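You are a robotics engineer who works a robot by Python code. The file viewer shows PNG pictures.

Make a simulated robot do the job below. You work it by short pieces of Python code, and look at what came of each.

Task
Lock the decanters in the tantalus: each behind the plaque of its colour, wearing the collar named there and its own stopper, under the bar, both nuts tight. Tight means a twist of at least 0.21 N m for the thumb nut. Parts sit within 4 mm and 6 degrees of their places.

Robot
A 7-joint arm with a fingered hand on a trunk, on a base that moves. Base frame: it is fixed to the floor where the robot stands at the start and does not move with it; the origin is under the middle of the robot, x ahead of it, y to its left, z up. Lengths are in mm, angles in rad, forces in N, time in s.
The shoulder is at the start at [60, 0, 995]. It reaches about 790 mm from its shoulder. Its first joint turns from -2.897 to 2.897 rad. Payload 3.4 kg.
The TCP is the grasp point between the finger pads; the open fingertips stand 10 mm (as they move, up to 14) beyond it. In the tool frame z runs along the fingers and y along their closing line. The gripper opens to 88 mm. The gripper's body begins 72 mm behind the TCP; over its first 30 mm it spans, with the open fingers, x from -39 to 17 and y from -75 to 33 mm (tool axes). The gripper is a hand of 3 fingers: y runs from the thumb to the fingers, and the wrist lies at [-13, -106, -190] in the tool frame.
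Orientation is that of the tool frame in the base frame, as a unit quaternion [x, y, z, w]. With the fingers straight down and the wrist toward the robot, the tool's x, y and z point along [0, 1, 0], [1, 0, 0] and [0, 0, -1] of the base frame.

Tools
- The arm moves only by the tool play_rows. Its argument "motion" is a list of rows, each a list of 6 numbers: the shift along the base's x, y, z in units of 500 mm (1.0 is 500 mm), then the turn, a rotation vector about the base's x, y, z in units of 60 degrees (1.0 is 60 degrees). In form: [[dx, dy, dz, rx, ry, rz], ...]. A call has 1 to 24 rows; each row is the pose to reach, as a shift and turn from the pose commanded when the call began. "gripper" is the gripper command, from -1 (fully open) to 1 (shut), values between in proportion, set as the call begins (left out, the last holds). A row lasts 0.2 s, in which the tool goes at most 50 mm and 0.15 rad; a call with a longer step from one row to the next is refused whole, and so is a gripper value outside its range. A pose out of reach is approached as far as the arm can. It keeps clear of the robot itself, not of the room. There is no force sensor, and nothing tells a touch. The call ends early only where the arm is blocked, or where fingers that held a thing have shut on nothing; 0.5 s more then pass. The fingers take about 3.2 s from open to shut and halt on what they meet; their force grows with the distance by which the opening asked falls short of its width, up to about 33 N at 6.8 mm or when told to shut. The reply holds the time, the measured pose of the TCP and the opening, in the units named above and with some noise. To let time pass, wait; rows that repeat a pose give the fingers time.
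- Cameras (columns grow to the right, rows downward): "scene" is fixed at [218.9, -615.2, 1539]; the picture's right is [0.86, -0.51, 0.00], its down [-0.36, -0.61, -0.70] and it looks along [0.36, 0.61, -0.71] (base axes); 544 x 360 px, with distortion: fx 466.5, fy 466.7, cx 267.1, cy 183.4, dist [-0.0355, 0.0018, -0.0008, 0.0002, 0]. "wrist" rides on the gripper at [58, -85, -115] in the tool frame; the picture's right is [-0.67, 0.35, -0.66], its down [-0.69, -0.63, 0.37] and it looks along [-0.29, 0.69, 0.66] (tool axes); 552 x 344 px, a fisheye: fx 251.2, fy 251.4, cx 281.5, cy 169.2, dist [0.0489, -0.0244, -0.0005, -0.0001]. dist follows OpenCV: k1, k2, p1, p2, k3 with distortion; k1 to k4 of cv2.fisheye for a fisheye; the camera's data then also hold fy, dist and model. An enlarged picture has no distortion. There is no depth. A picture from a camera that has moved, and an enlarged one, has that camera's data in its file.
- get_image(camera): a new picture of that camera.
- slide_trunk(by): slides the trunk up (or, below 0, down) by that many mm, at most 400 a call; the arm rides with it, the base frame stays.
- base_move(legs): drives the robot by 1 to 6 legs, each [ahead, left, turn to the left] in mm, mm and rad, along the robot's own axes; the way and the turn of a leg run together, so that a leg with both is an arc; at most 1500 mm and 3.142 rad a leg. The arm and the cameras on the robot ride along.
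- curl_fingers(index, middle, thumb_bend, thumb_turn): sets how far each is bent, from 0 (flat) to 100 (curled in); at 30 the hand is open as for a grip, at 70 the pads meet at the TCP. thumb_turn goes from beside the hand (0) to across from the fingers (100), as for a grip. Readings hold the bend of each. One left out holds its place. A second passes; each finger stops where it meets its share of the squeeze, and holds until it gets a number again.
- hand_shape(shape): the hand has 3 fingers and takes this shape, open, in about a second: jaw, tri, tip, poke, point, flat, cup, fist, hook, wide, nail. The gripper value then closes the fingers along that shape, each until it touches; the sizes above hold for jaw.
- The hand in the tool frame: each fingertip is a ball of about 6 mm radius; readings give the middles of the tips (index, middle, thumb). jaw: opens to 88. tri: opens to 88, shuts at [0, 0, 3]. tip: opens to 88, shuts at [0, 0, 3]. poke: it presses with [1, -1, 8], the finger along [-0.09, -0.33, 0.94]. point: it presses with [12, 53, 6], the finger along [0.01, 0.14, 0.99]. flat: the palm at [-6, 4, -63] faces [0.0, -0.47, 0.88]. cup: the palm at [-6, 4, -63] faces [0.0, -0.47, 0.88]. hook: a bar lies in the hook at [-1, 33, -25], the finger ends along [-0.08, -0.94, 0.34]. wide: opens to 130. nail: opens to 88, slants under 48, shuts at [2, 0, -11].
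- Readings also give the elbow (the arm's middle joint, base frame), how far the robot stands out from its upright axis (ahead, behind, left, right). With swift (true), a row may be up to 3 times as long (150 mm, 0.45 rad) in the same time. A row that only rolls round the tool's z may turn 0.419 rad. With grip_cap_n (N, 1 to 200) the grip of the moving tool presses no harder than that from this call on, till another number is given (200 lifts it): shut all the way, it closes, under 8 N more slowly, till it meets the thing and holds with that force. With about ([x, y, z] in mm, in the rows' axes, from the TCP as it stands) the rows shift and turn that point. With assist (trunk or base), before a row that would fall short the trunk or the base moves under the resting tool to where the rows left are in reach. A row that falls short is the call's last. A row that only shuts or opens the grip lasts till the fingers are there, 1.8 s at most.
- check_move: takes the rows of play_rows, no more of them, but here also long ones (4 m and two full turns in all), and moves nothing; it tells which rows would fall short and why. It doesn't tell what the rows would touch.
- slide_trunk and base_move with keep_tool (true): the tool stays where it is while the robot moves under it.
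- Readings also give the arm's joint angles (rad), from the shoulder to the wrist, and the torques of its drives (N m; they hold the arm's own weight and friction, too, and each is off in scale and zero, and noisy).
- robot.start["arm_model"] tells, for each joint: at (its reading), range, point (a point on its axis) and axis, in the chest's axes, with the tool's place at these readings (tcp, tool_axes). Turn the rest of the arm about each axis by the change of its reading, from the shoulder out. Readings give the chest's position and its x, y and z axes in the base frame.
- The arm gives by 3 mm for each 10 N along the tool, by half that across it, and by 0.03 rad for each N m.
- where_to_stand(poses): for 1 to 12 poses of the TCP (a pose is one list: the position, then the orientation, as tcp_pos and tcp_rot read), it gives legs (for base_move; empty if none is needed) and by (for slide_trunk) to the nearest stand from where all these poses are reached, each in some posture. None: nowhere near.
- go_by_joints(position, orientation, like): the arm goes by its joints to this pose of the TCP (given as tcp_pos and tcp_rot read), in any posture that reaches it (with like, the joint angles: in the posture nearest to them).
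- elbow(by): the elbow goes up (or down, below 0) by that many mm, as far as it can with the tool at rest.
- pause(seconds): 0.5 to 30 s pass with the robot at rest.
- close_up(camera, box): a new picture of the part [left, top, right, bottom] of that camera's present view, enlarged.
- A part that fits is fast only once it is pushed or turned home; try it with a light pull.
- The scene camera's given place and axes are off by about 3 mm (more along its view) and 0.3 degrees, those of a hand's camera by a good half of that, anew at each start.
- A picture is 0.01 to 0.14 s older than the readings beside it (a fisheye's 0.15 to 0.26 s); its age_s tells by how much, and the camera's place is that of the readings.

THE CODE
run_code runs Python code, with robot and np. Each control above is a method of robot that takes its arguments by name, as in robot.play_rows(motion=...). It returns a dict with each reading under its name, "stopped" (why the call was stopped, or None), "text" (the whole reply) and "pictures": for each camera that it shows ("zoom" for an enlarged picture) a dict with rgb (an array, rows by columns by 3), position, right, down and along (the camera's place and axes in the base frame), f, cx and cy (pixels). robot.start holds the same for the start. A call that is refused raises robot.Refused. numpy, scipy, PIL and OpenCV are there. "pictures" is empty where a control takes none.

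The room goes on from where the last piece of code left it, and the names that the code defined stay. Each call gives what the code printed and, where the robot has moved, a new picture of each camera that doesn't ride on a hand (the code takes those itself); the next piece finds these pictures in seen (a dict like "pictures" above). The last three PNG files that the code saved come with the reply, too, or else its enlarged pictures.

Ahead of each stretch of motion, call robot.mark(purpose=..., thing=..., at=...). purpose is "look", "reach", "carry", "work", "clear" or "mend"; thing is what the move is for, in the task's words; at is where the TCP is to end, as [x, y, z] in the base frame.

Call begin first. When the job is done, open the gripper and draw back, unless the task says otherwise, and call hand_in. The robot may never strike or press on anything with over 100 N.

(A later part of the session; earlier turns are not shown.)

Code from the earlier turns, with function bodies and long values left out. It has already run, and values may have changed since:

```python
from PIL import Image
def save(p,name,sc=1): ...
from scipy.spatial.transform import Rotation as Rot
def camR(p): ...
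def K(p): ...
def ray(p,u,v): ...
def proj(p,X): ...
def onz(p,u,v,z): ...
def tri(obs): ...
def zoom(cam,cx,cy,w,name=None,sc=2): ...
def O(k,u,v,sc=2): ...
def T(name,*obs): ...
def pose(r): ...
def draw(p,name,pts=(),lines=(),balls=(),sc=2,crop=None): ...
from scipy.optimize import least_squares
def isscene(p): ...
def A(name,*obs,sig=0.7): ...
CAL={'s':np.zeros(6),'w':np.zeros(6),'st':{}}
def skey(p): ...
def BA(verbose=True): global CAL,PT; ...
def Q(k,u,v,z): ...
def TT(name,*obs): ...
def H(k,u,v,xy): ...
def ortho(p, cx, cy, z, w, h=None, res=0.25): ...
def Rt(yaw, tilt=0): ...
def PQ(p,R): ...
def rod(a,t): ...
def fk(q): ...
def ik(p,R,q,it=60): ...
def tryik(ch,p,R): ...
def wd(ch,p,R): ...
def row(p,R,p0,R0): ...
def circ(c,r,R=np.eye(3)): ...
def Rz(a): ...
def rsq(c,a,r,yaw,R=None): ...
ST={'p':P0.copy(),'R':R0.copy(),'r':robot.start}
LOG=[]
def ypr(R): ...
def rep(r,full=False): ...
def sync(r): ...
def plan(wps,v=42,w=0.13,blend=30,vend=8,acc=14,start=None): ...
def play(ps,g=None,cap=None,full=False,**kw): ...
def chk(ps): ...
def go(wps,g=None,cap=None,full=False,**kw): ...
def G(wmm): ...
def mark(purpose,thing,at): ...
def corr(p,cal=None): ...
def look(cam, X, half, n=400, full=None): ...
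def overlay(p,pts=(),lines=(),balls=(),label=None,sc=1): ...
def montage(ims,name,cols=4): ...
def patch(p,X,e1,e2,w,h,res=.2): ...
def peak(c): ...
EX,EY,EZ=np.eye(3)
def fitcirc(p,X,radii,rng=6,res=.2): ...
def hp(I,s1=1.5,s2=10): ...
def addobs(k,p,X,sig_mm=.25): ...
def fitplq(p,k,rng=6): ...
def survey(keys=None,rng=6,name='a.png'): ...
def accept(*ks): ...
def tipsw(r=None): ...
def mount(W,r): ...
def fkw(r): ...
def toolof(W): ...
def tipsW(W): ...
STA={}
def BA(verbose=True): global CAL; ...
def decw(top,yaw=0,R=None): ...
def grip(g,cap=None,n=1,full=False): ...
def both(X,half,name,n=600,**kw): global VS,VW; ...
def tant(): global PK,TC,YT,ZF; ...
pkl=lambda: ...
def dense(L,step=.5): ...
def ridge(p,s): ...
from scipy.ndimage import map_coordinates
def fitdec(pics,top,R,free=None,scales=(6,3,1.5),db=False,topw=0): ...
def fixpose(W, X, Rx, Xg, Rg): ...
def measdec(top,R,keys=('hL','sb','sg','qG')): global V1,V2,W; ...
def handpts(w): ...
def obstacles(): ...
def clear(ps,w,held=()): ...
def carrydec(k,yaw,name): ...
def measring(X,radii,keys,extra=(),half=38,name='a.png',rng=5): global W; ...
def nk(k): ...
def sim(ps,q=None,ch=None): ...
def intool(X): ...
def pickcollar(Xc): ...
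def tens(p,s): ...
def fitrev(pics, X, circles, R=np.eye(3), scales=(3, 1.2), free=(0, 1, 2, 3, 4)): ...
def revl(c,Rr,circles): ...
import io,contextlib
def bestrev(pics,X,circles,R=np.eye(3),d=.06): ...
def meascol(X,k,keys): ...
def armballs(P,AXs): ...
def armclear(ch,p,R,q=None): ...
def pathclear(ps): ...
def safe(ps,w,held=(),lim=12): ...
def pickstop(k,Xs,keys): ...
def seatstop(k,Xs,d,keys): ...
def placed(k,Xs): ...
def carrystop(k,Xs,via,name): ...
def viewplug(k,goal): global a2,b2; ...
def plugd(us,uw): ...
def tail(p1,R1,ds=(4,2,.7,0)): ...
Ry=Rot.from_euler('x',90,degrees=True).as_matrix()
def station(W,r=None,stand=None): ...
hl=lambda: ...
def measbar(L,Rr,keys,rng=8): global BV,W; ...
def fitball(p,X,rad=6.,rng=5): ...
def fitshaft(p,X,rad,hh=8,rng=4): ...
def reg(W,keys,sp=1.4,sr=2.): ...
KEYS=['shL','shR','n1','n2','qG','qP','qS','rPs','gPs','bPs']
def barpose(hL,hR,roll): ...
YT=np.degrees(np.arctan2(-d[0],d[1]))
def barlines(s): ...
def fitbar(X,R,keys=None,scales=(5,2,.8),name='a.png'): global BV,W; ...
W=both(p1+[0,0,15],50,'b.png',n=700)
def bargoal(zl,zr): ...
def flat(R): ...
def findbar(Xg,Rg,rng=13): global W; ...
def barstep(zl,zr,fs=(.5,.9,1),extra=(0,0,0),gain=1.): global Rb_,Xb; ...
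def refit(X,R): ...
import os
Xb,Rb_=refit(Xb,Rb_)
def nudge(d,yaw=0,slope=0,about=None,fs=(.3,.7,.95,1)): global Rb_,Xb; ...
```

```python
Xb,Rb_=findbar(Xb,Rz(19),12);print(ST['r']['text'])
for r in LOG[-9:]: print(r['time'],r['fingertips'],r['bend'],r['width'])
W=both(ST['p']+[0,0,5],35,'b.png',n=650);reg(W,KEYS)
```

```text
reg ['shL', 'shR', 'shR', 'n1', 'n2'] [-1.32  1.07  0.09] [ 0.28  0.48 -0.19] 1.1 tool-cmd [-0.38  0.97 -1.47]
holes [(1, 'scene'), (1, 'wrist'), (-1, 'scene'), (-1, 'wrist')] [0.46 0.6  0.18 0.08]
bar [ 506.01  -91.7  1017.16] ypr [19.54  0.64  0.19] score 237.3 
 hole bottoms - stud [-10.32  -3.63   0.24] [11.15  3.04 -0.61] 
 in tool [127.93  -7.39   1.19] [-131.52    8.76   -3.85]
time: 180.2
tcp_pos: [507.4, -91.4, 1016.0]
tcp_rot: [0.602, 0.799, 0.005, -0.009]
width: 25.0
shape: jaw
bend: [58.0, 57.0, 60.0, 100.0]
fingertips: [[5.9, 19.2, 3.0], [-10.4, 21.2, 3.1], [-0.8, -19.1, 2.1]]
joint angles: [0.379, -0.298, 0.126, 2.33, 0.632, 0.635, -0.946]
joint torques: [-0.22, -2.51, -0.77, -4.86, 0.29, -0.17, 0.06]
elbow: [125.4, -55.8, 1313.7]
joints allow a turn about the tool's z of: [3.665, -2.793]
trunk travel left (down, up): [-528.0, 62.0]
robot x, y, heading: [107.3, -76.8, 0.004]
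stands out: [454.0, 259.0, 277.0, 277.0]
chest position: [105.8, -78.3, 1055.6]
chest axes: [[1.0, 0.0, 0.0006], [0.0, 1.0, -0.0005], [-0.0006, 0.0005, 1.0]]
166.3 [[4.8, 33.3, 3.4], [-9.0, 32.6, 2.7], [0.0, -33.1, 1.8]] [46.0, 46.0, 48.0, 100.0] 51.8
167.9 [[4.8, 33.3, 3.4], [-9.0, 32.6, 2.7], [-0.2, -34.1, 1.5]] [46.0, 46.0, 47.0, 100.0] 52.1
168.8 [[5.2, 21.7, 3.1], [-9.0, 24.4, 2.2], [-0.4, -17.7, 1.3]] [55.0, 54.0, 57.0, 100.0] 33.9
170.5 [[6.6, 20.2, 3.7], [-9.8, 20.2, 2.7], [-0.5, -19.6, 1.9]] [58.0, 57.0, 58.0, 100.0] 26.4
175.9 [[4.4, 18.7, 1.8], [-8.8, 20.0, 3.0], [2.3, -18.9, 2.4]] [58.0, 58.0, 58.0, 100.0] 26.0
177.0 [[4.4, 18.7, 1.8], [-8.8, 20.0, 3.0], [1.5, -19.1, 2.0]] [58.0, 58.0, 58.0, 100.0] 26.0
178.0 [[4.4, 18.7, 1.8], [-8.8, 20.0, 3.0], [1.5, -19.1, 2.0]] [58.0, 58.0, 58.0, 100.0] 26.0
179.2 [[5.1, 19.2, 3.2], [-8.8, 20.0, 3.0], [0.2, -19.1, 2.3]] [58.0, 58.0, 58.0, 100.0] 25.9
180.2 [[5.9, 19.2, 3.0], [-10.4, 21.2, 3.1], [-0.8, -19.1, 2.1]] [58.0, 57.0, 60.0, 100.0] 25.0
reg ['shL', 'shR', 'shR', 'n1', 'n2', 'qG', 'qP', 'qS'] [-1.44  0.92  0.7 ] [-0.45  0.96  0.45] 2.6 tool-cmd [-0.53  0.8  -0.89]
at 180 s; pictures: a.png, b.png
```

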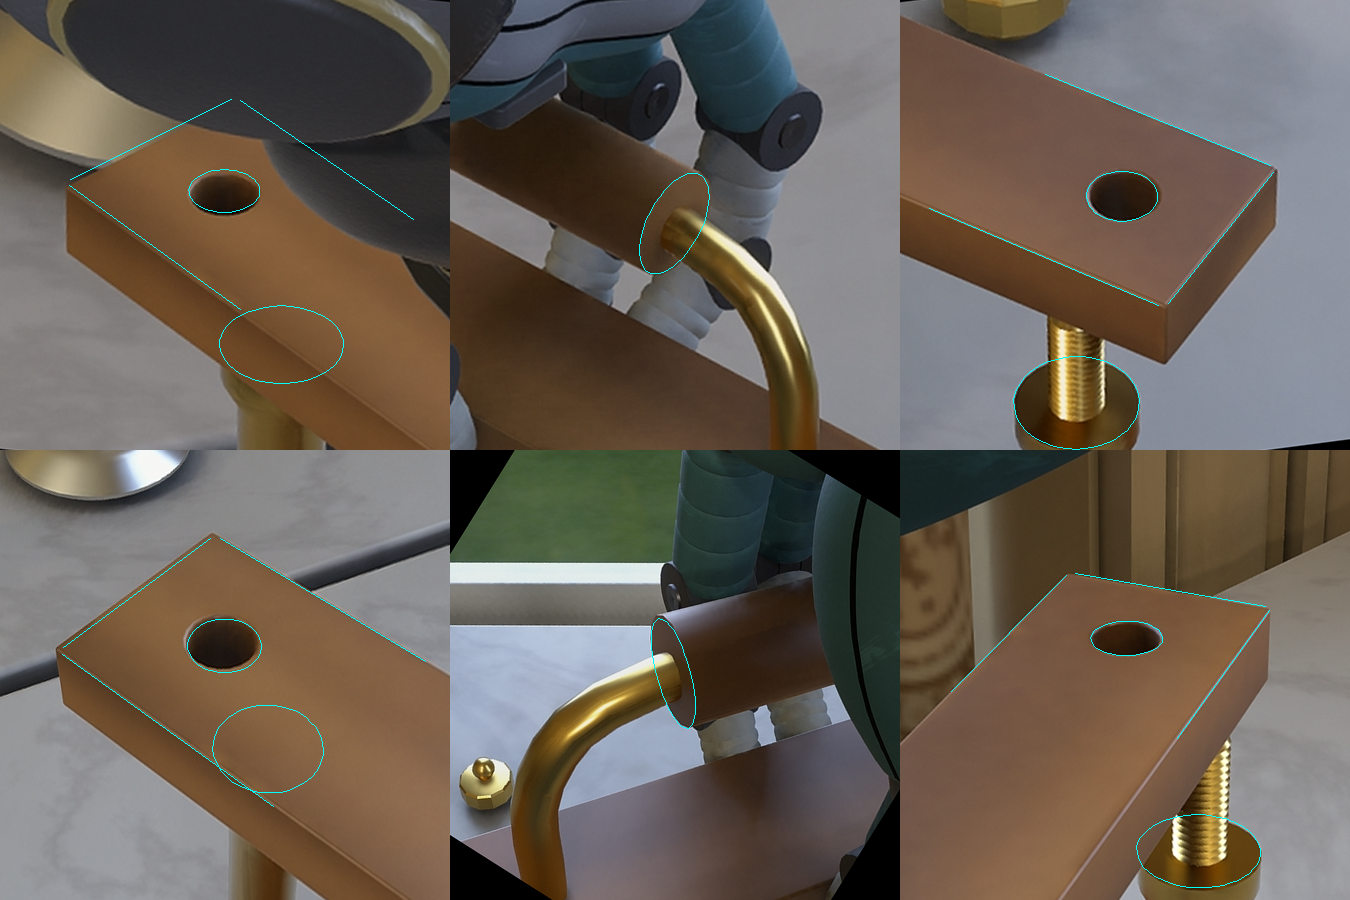

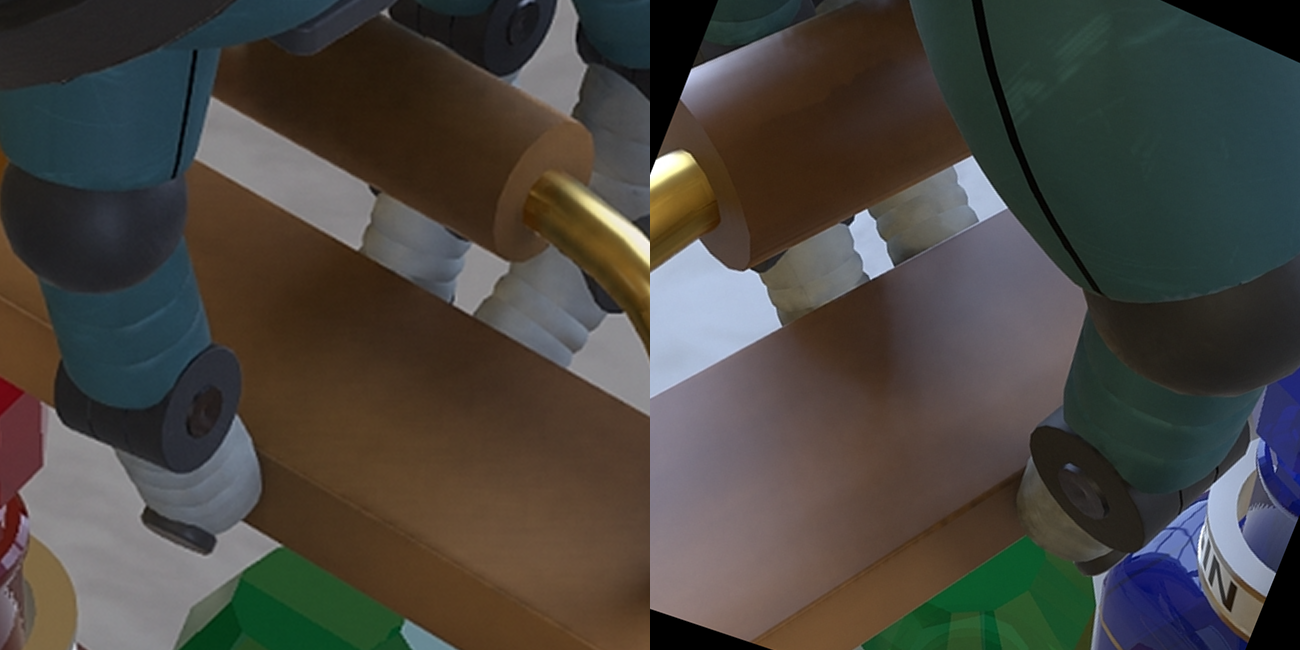

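```python
mark('mend','bar',ST['p']+[0,0,4])
play([(ST['p']+[0,0,d],ST['R']) for d in (0,1.5,3.5,4)],cap=7)
Xb,Rb_=findbar(Xb+[0,0,4],flat(Rb_),14);print(ST['r']['fingertips'],ST['r']['bend'])
```

```text
t 181.5 p [ 506.1  -91.  1019.5] err [ 0.88  0.1  -1.84] ypr [15.44  0.17  1.17] w 27.3 stop None q [0.384, -0.304, 0.133, 2.323, 0.621, 0.641, -0.925] chest [105.8, -78.3, 1055.6]
reg ['shL', 'shL', 'shR', 'shR', 'n1', 'n2', 'qG', 'qS'] [-0.11  0.13 -0.06] [-1.02  1.58  0.78] 2.0 tool-cmd [ 0.24  0.58 -2.36]
holes [(1, 'wrist')] [0.]
bar [ 510.01  -91.48 1023.91] ypr [17.01  4.97  0.96] score 84.3 
 hole bottoms - stud [-1.6  -1.67  8.78] [8.61 1.32 4.44] 
 in tool [127.92   0.95  -4.55] [-132.      7.26   -5.41]
[[4.9, 19.3, 3.2], [-8.7, 20.8, 2.4], [1.0, -20.1, 2.3]] [57.0, 57.0, 58.0, 100.0]
at 181 s; pictures: scene, a.png
```

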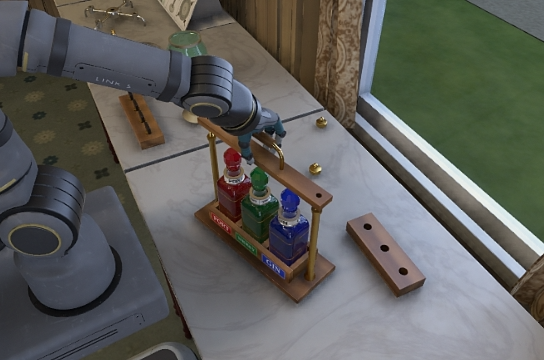

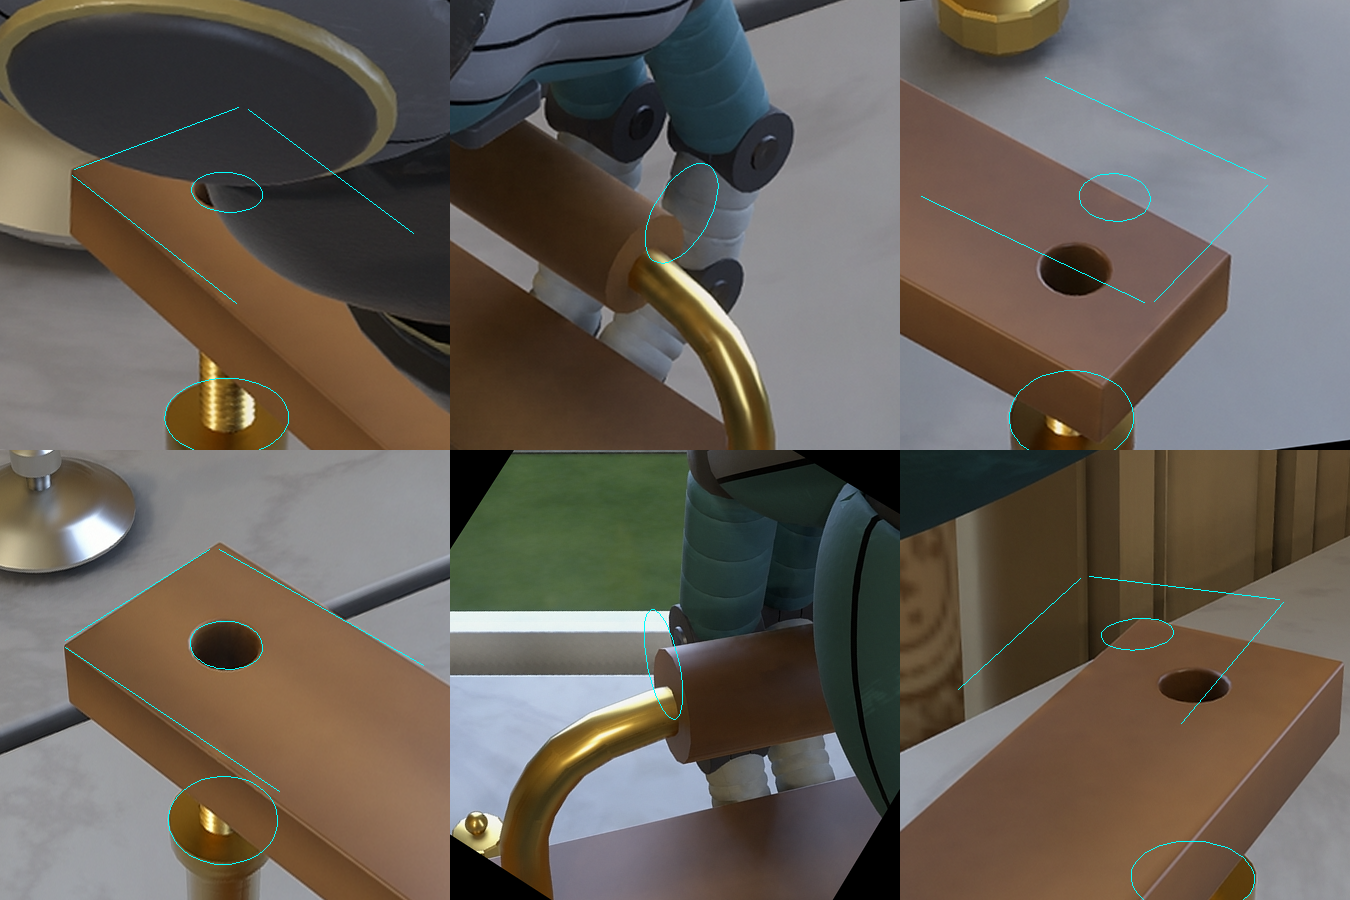

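```python
Xb,Rb_=findbar(*bargoal(6,1),12)
```

```text
reg ['shL', 'shL', 'shR', 'shR', 'n1', 'n2', 'qG', 'qS'] [-0.11  0.14 -0.06] [-1.03  1.59  0.78] 2.0 tool-cmd [ 0.24  0.58 -2.36]
holes [(1, 'wrist'), (-1, 'scene'), (-1, 'wrist')] [0.   0.53 0.53]
bar [ 505.03  -92.74 1020.88] ypr [14.64  1.46  2.14] score 186.3 
 hole bottoms - stud [-0.8  -1.09  8.42] [-0.86 -0.84 -1.32] 
 in tool [127.98   1.13  -4.22] [-131.95   -3.17    0.34]
at 181 s; pictures: a.png
```

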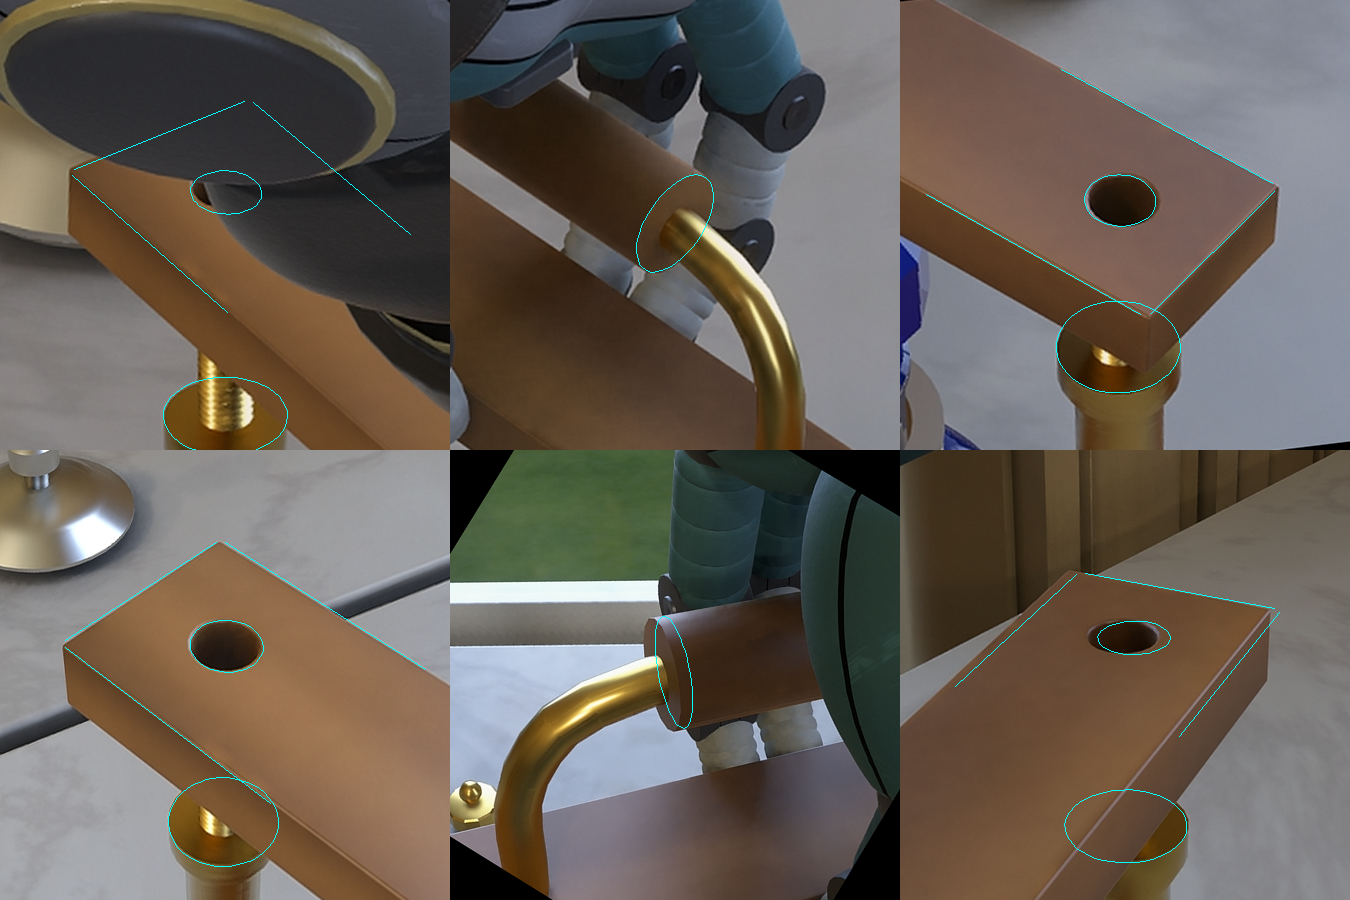

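```python
r=robot.pause(seconds=.6); rep(r); print(r['fingertips'],r['bend'])
Xb,Rb_=findbar(*bargoal(7,0),8)
Xb,Rb_=refit(Xb,flat(Rb_))
```

```text
t 182.1 p [ 506.2  -91.  1019.5] err [ 0.98  0.1  -1.84] ypr [15.44  0.17  1.17] w 27.7 stop None q [0.384, -0.304, 0.133, 2.325, 0.621, 0.639, -0.925] chest [105.8, -78.3, 1055.6]
[[4.9, 19.3, 3.2], [-8.4, 20.4, 3.2], [1.0, -20.1, 2.3]] [57.0, 57.0, 58.0, 100.0]
reg ['shL', 'shL', 'shR', 'shR', 'n1', 'n2', 'qG', 'qS'] [-0.09  0.14  0.02] [-0.96  1.61  0.83] 1.7 tool-cmd [ 0.3   0.59 -2.28]
holes [(1, 'wrist'), (-1, 'scene'), (-1, 'wrist')] [0.   0.18 0.18]
bar [ 505.73  -91.5  1020.33] ypr [14.77  0.52  2.83] score 226.2 
 hole bottoms - stud [-0.28  0.17  9.43] [ 0.34  0.74 -3.41] 
 in tool [128.94   1.71  -5.12] [-130.92   -1.85    2.53]
[230.5, 226.8, 226.3, 230.7, 227.1]
bar [ 505.74  -91.47 1020.3 ] ypr [14.78  0.56  2.83] score 230.7 
 hole bottoms - stud [-0.3  0.2  9.4] [ 0.34  0.77 -3.46] 
 in tool [128.97   1.72  -5.09] [-130.89   -1.83    2.58]
at 182 s; pictures: scene, a.png
```

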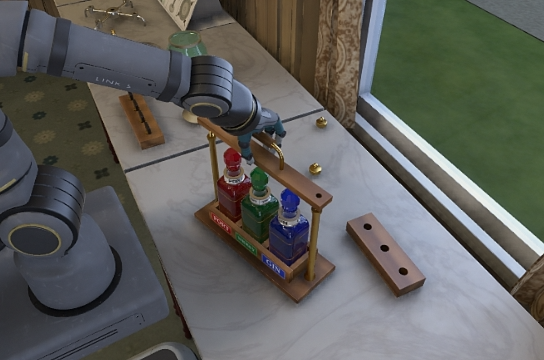

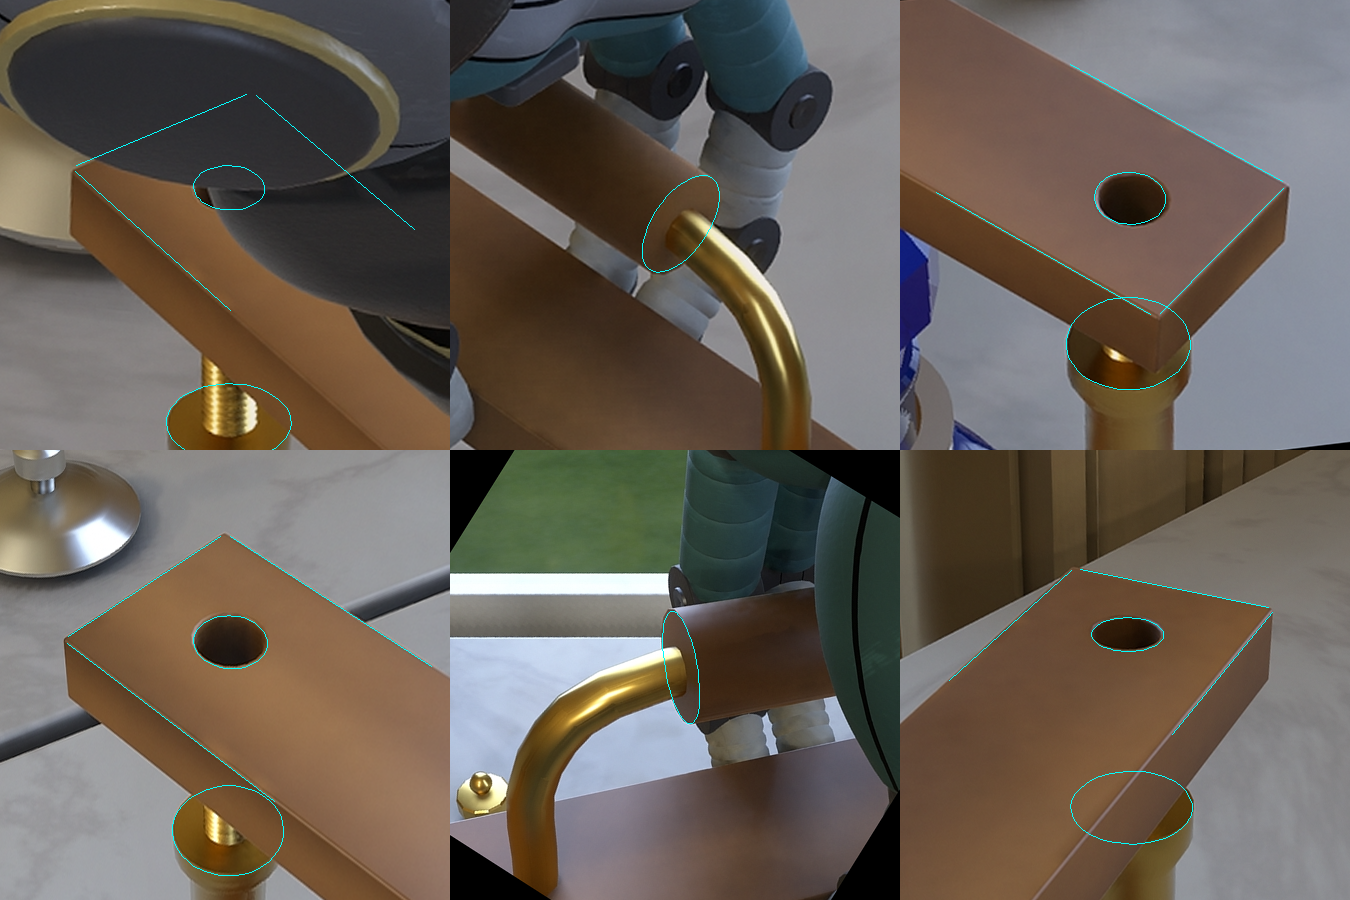

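```python
mark('carry','bar',ST['p']-[0,0,25])
nudge([0,-.2,-7],fs=(.2,.5,.8,.96,1))
Xb,Rb_=refit(Xb,flat(Rb_))
```

```text
t 183.5 p [ 504.   -91.1 1011.3] err [-1.22  0.2  -3.04] ypr [15.44  0.17  1.17] w 27.7 stop None q [0.375, -0.297, 0.126, 2.344, 0.639, 0.616, -0.948] chest [105.8, -78.3, 1055.6]
reg ['shL', 'shL', 'shR', 'shR', 'n1', 'n2'] [ 1.29  0.35 -0.17] [-1.15 -0.97 -0.43] 0.8 tool-cmd [ 0.01  1.33 -3.02]
holes [(1, 'wrist'), (-1, 'scene'), (-1, 'wrist')] [0.   0.61 0.61]
bar [ 505.05  -92.2  1013.18] ypr [15.24 -0.91  2.36] score 168.0 
 hole bottoms - stud [-1.84 -0.81  1.2 ] [ 1.14  0.28 -9.51] 
 in tool [127.9   -0.25  -4.55] [-132.04   -1.31    0.75]
[[4.9, 19.3, 3.2], [-8.4, 20.4, 3.2], [1.6, -19.7, 3.1]] [-0.43, -3.21, -0.77, -4.36, 0.35, -0.17, 0.06]
[170.2, 170.3, 179.1, 168.5, 168.4]
bar [ 504.53  -92.31 1013.18] ypr [14.81  0.34  2.35] score 179.1 
 hole bottoms - stud [-1.54 -0.71  1.18] [-0.69 -0.19 -9.48] 
 in tool [127.93   0.32  -4.53] [-132.     -2.94    0.72]
at 183 s; pictures: scene, a.png
```

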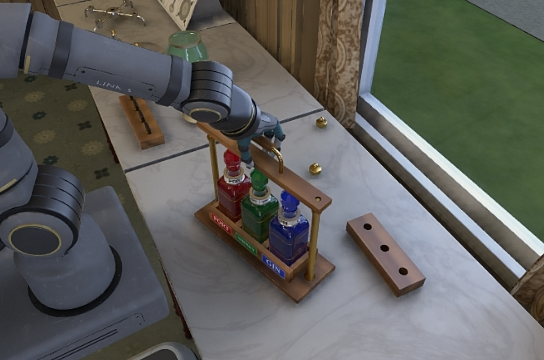

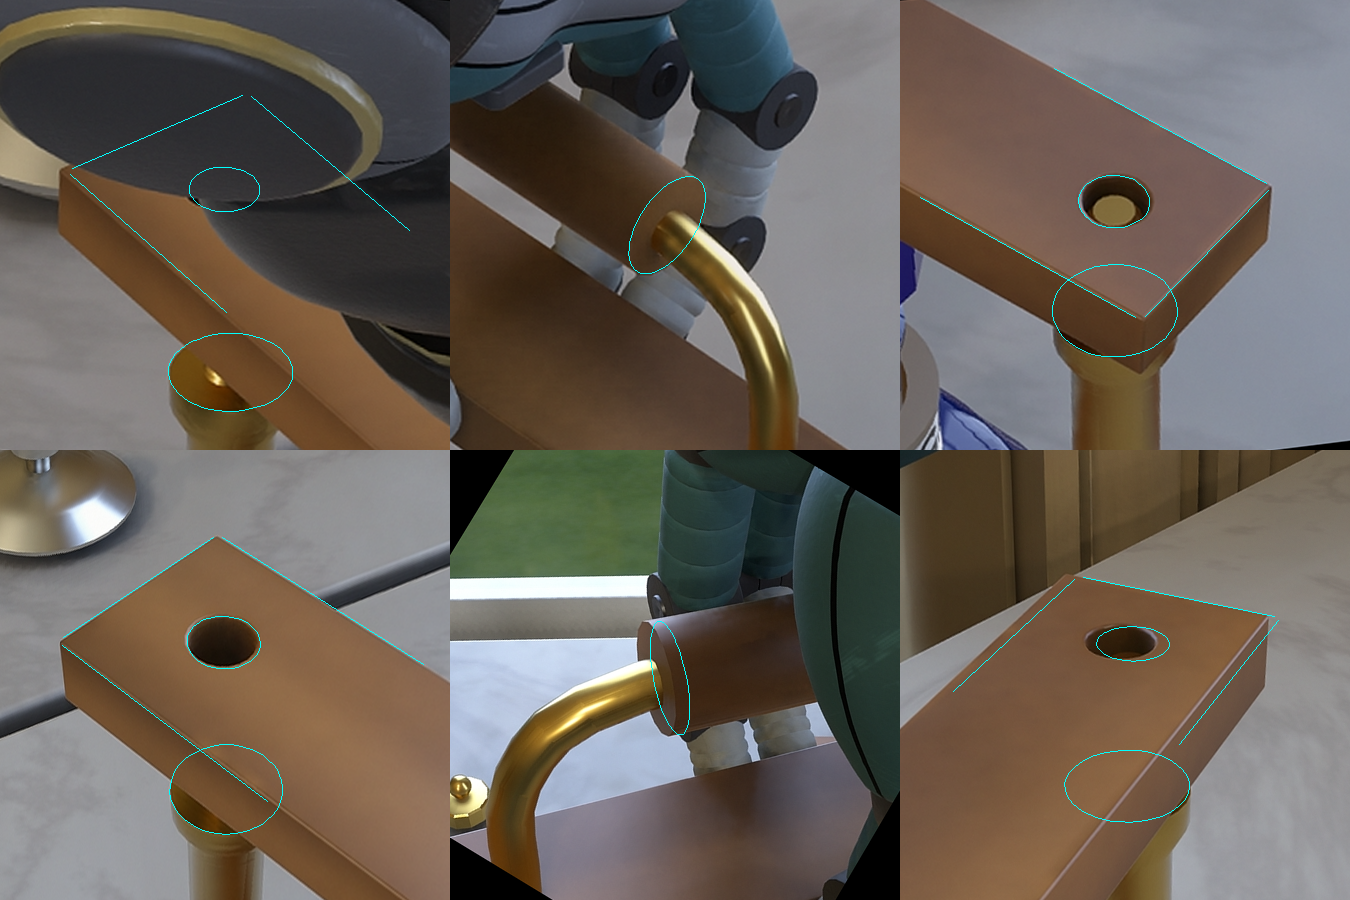

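```python
reg1=reg
def reg(W,keys,sp=1.4,sr=2.):
    with contextlib.redirect_stdout(io.StringIO()): reg1(W,keys,sp,sr)
    reg1(W,keys,sp,sr)
_fitplq=fitplq
def fitplq(p,k,rng=6): return _fitplq(p,k,12)
Xb,Rb_=findbar(Xb,flat(Rb_),6)
Xb,Rb_=refit(Xb,flat(Rb_))
```

```text
reg ['shL', 'shL', 'shR', 'shR', 'n1', 'n2', 'qG', 'qP', 'qS'] [1.3  0.09 0.39] [-1.28 -0.17  0.11] 1.9 tool-cmd [-0.05  1.11 -2.53]
holes [(1, 'wrist'), (-1, 'scene'), (-1, 'wrist')] [0.   0.76 0.76]
bar [ 504.94  -92.56 1013.71] ypr [15.33 -1.25  2.39] score 162.2 
 hole bottoms - stud [-2.11 -1.21  1.82] [ 1.32  0.02 -9.05] 
 in tool [127.79  -0.5   -4.67] [-132.15   -1.23    0.77]
[162.4, 161.6, 171.9, 162.0, 160.8]
bar [ 504.31  -92.68 1013.68] ypr [14.76  0.33  2.38] score 171.9 
 hole bottoms - stud [-1.66 -1.04  1.75] [-1.01 -0.57 -9.06] 
 in tool [127.83   0.3   -4.6 ] [-132.09   -3.3     0.78]
at 183 s; pictures: a.png
```

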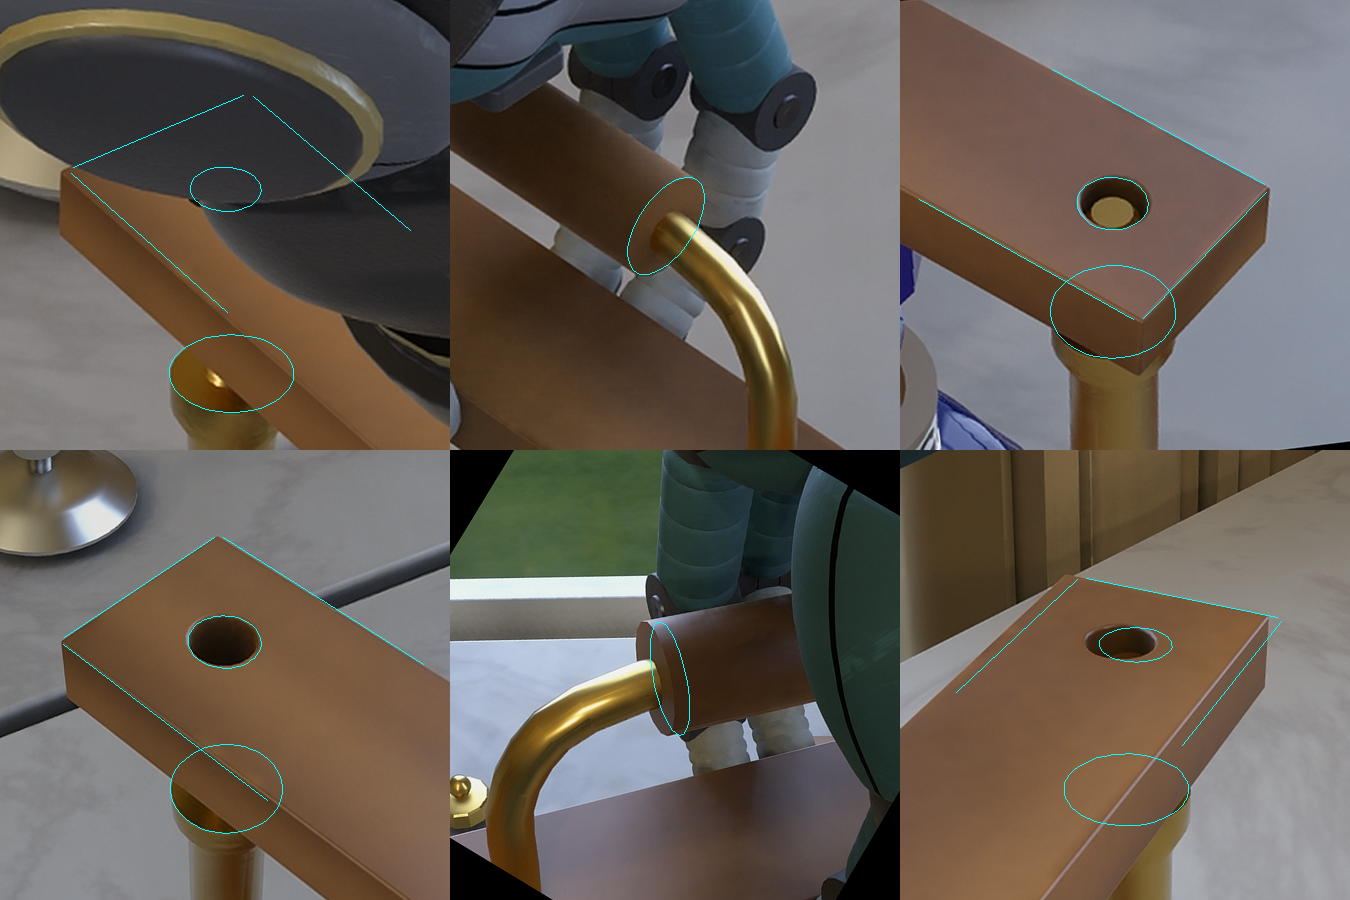

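```python
def shift2d(p,m,P,Tn,rng):
    uv=proj(p,P);d=proj(p,P+.1*Tn)-uv;th=np.arctan2(d[:,1],d[:,0])+np.pi/2
    g=np.arange(-rng,rng+1);U,V=np.meshgrid(g,g);cu=uv[:,0]+U[...,None];cv=uv[:,1]+V[...,None]
    S=(map_coordinates(m[0],[cv,cu],order=1)*np.cos(2*th)+map_coordinates(m[1],[cv,cu],order=1)*np.sin(2*th)).clip(0).mean(2)
    return peak(S)
def fitbar2(X,R,name='a.png',rng=40):
    items=[]
    for s in (1,-1):
        c=X+R@[0,s*130,-6]
        for cam in ('scene','wrist'):
            L=barlines(s)+[np.array([[-15.9,s*108,-12],[-15.9,s*145,-12]]),np.array([[-15.9,s*146,-1],[-15.9,s*146,-11]])]
            items.append((look(cam,c,32,450,W if cam=='wrist' else None),L,np.array([0,s*130,0])))
    for s,cam in ((-1,'scene'),(1,'wrist')): items.append((look(cam,X+R@[0,s*28,39],32,450,W if cam=='wrist' else None),[circ([0,s*28,39],7.8,Ry)],np.array([0,s*28,39])))
    D=[]
    for p,Ls,a in items:
        P=[dense(L,.4 if len(L)>2 else 1.) for L in Ls];q=corr(p);D.append((q,tens(q,1.2),np.vstack(P),np.vstack([np.gradient(q,axis=0) for q in P]),a))
    for rg in (rng,8,4):
        ob=[]
        for p,m,P,Tn,a in D:
            dx,dy,s=shift2d(p,m,X+P@R.T,Tn@R.T,rg); ob.append(ray(p,*(proj(p,X+R@a)[0]+[dx,dy]))+(a,s))
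        model=lambda x:(X+x[:3],R@Rot.from_rotvec(x[3:]/[130,30,130]).as_matrix())
        def res(x):
            c,Rr=model(x);return np.concatenate([np.cross(c+Rr@a-o,d)*(1 if s>20 else .5 if s>9 else .01) for o,d,a,s in ob]+[x*.01])
        o=least_squares(res,np.zeros(6),loss='soft_l1',f_scale=.3);X,R=model(o.x)
    print(' scores',np.round([b[3] for b in ob]),'res',np.array([np.linalg.norm(np.cross(X+R@a-oo,d)) for oo,d,a,s in ob]))
    c,Rr=X,R
    montage([overlay(items[i][0],lines=[c+L@Rr.T for L in items[i][1]]+([circ(PT['pLs'],9),circ(PT['pRs'],9)] if i<4 else [])) for i in (0,4,2,1,5,3)],name,3)
    print('bar',c,'ypr',Rot.from_matrix(Rr).as_euler('ZYX',degrees=True),'\n hole bottoms - stud',c+Rr@[0,130,-12]-PT['pLs']-[0,0,21],c+Rr@[0,-130,-12]-PT['pRs']-[0,0,21],'\n in tool',intool(c+Rr@[0,130,0]),intool(c+Rr@[0,-130,0]))
    return X,R
def newW(keys=None):
    global W
    W=robot.get_image(camera='wrist')['pictures']['wrist']; station(W); CAL['st'][skey(W)]=STA[skey(W)][0]; reg(W,keys or KEYS,sr=3)
def findbar(X,R,rng=8):
    newW(); return fitbar2(X,R,rng=int(rng*6))
Xb,Rb_=findbar(Xb,flat(Rb_),5)
```

```text
reg ['shL', 'shL', 'shR', 'shR', 'n1', 'n2', 'qG', 'qP', 'qS'] [1.31 0.1  0.38] [-1.29 -0.18  0.14] 2.2 tool-cmd [-0.05  1.12 -2.54]
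 scores [-1. 57. -1. -1. -1. -1.] res [0.77 0.   0.68 0.7  0.64 0.62]
bar [ 505.39  -91.23 1012.78] ypr [14.94  0.29  2.2 ] 
 hole bottoms - stud [-0.96  0.29  0.44] [ 0.49  0.94 -9.56] 
 in tool [128.93   1.33  -3.29] [-131.02   -1.47    1.29]
at 183 s; pictures: a.png
```

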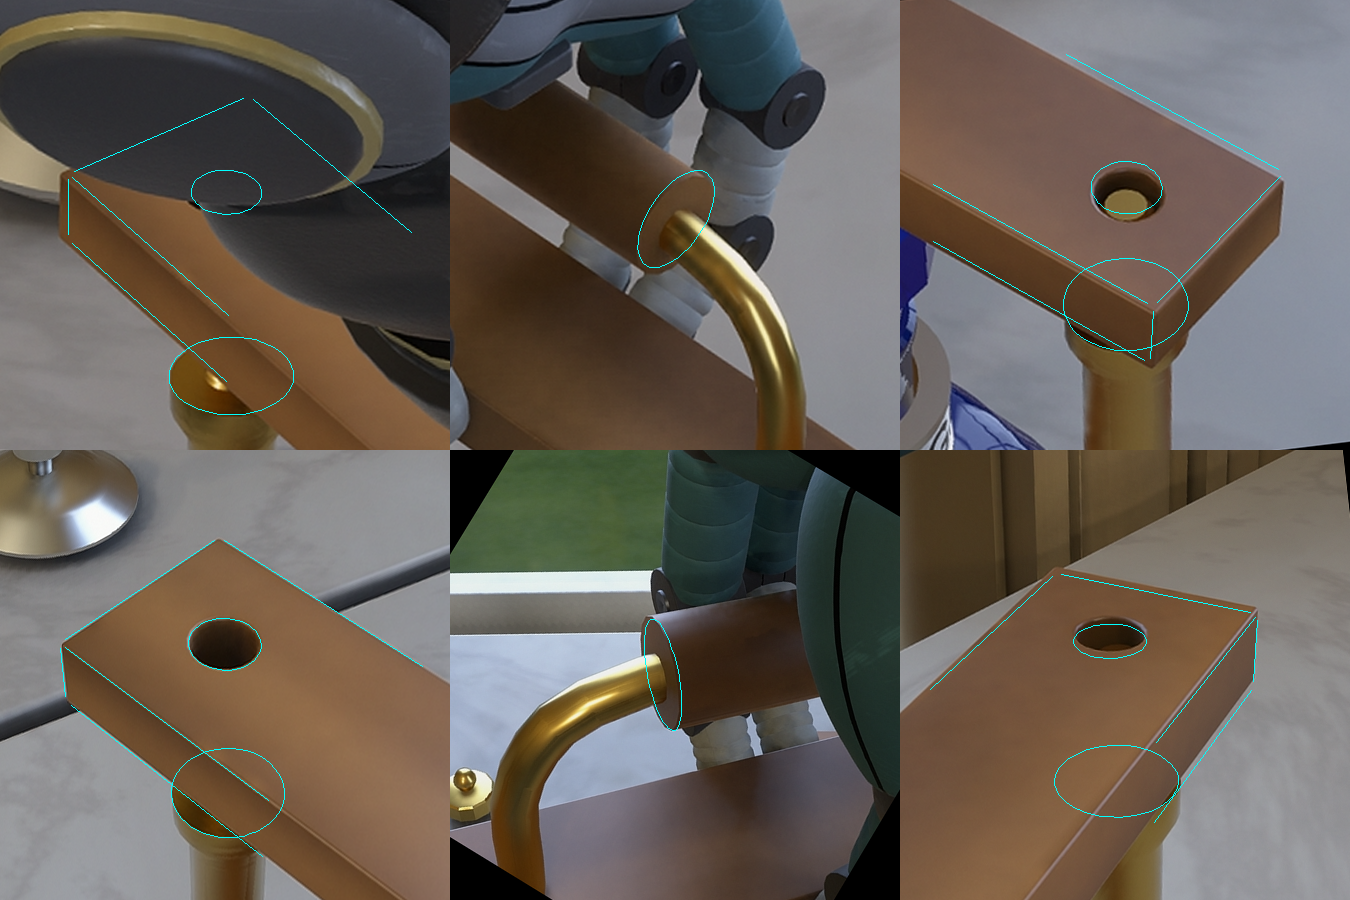

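```python
def settle(s=.5):
    r=robot.pause(seconds=s); rep(r)
def fitbar2r(X,R,rng):
    return fitbar2(X,R,rng=rng)
settle(); Xb,Rb_=findbar(Xb,flat(Rb_),8);print(ST['r']['fingertips'])
```

```text
t 184.0 p [ 504.2  -91.2 1011.7] err [-1.02  0.1  -2.64] ypr [15.44  0.17  1.17] w 27.7 stop None q [0.375, -0.297, 0.126, 2.342, 0.637, 0.616, -0.946] chest [105.8, -78.3, 1055.6]
reg ['shL', 'shL', 'shR', 'shR', 'n1', 'n2', 'qG', 'qP', 'qS'] [ 0.25 -0.05 -0.32] [-1.89 -0.17  0.62] 1.7 tool-cmd [-0.89  0.87 -2.86]
 scores [18. 58. 56. 57. 35. 39.] res [0.16 0.1  0.18 0.17 0.08 0.11]
bar [ 504.67  -91.52 1012.8 ] ypr [15.31  0.48  2.96] 
 hole bottoms - stud [-2.53 -0.15  2.18] [  0.44   1.08 -11.24] 
 in tool [128.82   0.62  -5.43] [-131.05   -0.55    2.74]
[[4.9, 19.3, 3.2], [-8.4, 20.4, 3.2], [1.6, -19.7, 3.1]]
at 184 s; pictures: scene, a.png
```

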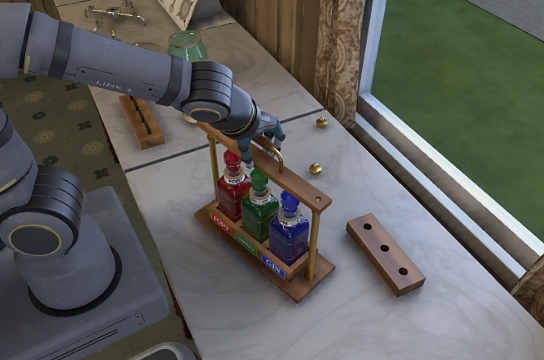

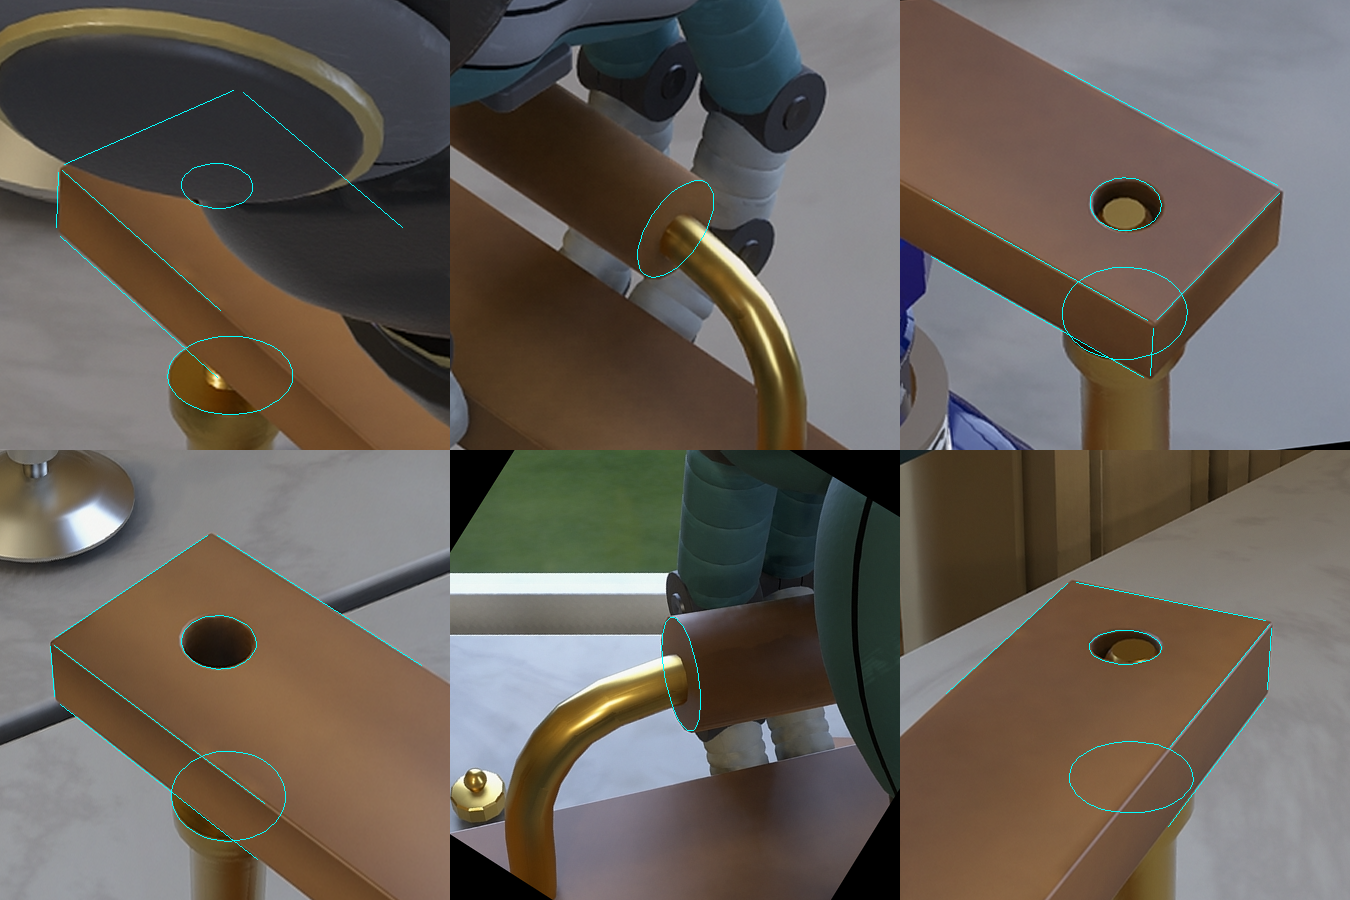

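```python
def nudge(d,yaw=0,slope=0,about=None,fs=(.3,.7,.95,1,1)):
    global Xb,Rb_
    D=Rz(yaw)@rod(Rz(YT)@EX,np.radians(slope)); c=Xb if about is None else about
    Xg,Rg=c+D@(Xb-c)+np.array(d),D@Rb_; p1,R1=fixpose(W,Xb,Rb_,Xg,Rg); p0,R0_=ST['p'],ST['R']; rv=Rot.from_matrix(D).as_rotvec()
    play([(p0+(p1-p0)*f,Rot.from_rotvec(rv*f).as_matrix()@R0_) for f in fs])
    Xb,Rb_=findbar(Xg,flat(Rg),9);print(ST['r']['fingertips'],ST['r']['joint torques'])
nudge(Rz(YT)@[0,-.5,-.7],yaw=-.55,about=Xb+Rb_@[0,-130,0],fs=(.4,.85,1,1))
```

```text
t 184.9 p [ 506.   -90.4 1012.1] err [-0.56  1.06 -1.54] ypr [14.95  0.08  1.24] w 27.7 stop None q [0.377, -0.291, 0.131, 2.34, 0.634, 0.609, -0.935] chest [105.8, -78.3, 1055.6]
reg ['shL', 'shL', 'shR', 'shR', 'n1', 'n2', 'qG', 'qP', 'qS'] [-1.07 -0.45 -0.11] [-2.39  0.94 10.11] 5.4 tool-cmd [-1.11  1.06 -2.22]
 scores [-1. 56. 55. 58. 36. 39.] res [0.96 0.27 0.42 0.43 0.35 0.44]
bar [ 505.82  -91.77 1012.58] ypr [14.95  0.66  2.93] 
 hole bottoms - stud [-0.6  -0.19  1.89] [  0.75   0.59 -11.39] 
 in tool [128.53   1.3   -5.2 ] [-131.33   -1.33    2.83]
[[4.9, 19.3, 3.2], [-8.4, 20.4, 3.2], [1.6, -19.7, 3.1]] [0.26, -3.31, -0.17, -4.53, 0.18, -0.2, 0.12]
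at 185 s; pictures: scene, a.png
```

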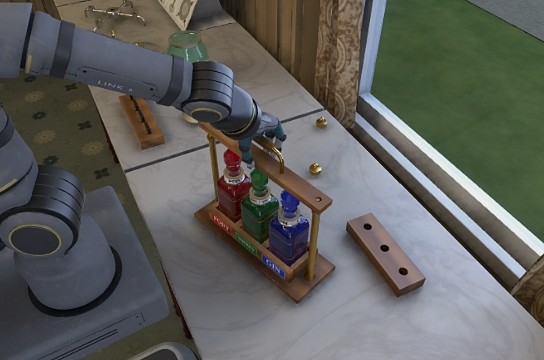

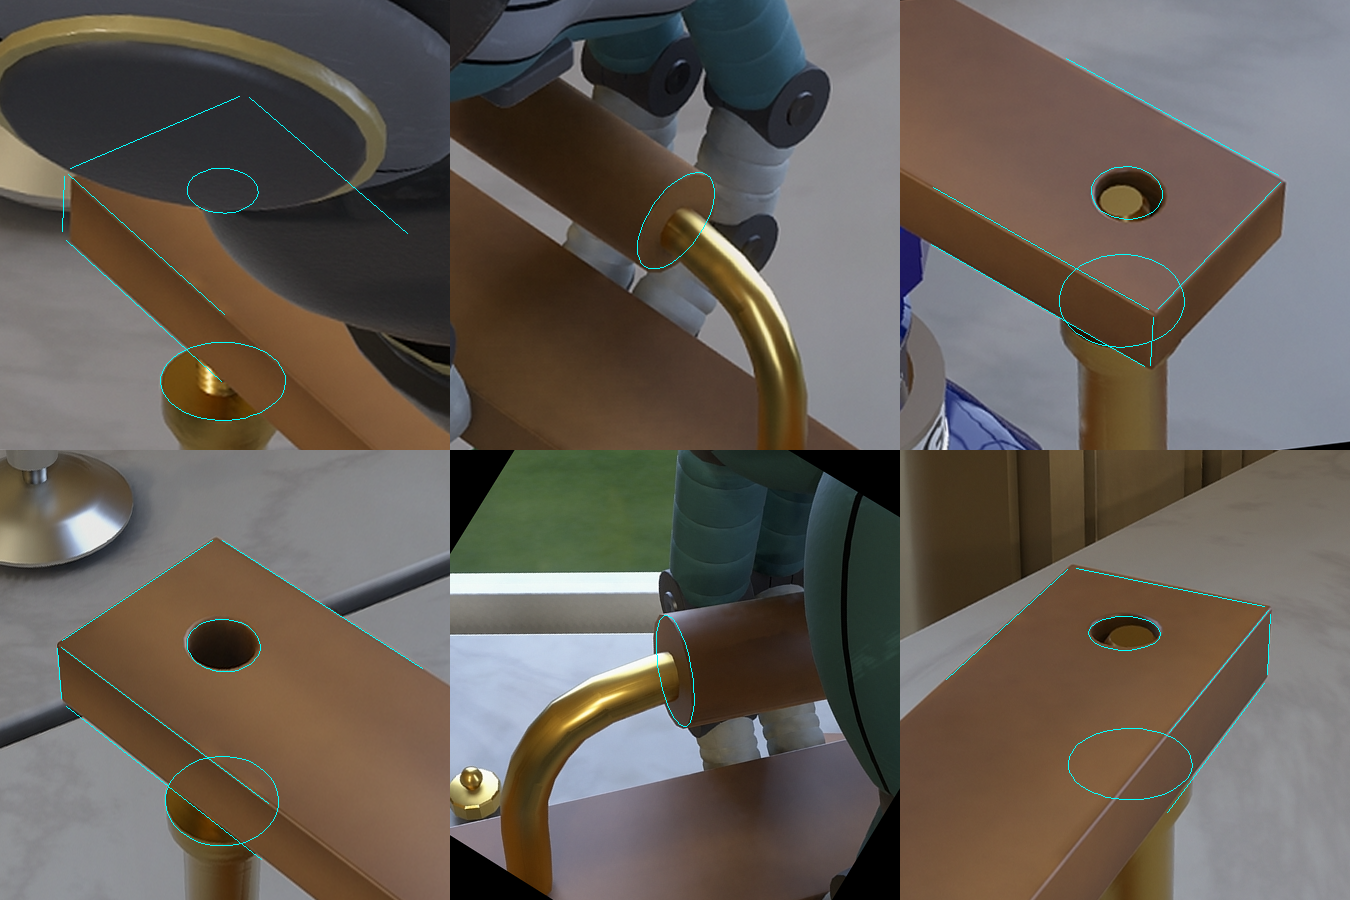

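```python
settle(); Xb,Rb_=findbar(Xb,flat(Rb_),8)
eL=Xb+Rb_@[0,130,-12]-PT['pLs']-[0,0,21]
if np.linalg.norm(eL[:2])<.8:
    nudge([-eL[0]*.3,-eL[1]*.5,-4.5],fs=(.25,.6,.9,1,1))
```

```text
t 185.4 p [ 506.   -90.4 1012.2] err [-0.56  1.06 -1.44] ypr [14.95  0.01  1.15] w 27.7 stop None q [0.377, -0.291, 0.131, 2.342, 0.634, 0.607, -0.935] chest [105.8, -78.3, 1055.6]
reg ['shL', 'shL', 'shR', 'shR', 'n1', 'n2', 'qG', 'qP', 'qS'] [-0.25 -0.22 -0.53] [-1.93  1.23  1.6 ] 2.1 tool-cmd [-0.6   0.54 -2.59]
 scores [18. 58. 56. 58. 36. 40.] res [0.1  0.08 0.3  0.3  0.17 0.2 ]
bar [ 506.2   -91.99 1012.37] ypr [14.67  0.33  2.73] 
 hole bottoms - stud [ 0.42 -0.27  1.23] [  0.65   0.17 -11.15] 
 in tool [128.87   0.75  -4.92] [-131.02   -0.85    2.24]
t 186.4 p [ 506.4  -91.5 1005.8] err [-0.04 -0.18 -3.34] ypr [14.95  0.01  1.15] w 27.7 stop None q [0.372, -0.284, 0.129, 2.351, 0.644, 0.592, -0.948] chest [105.8, -78.3, 1055.6]
reg ['shL', 'shL', 'shR', 'shR', 'n1', 'n2', 'qG', 'qP', 'qS'] [-0.59  0.68  0.7 ] [-1.03  0.26  1.21] 2.0 tool-cmd [-0.72  0.99 -2.4 ]
 scores [-1. 58. 52. 53. 33. 40.] res [0.81 0.09 0.19 0.18 0.23 0.24]
bar [ 506.02  -91.4  1008.09] ypr [14.7   0.15  2.64] 
 hole bottoms - stud [ 0.2   0.3  -3.24] [  0.59   0.76 -15.24] 
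 in tool [128.87   0.8   -4.85] [-131.04   -0.77    2.11]
[[4.9, 19.3, 3.2], [-8.4, 20.4, 3.2], [1.6, -19.7, 3.1]] [-0.43, -2.73, -0.55, -4.88, 0.35, -0.22, 0.06]
at 186 s; pictures: scene, a.png
```

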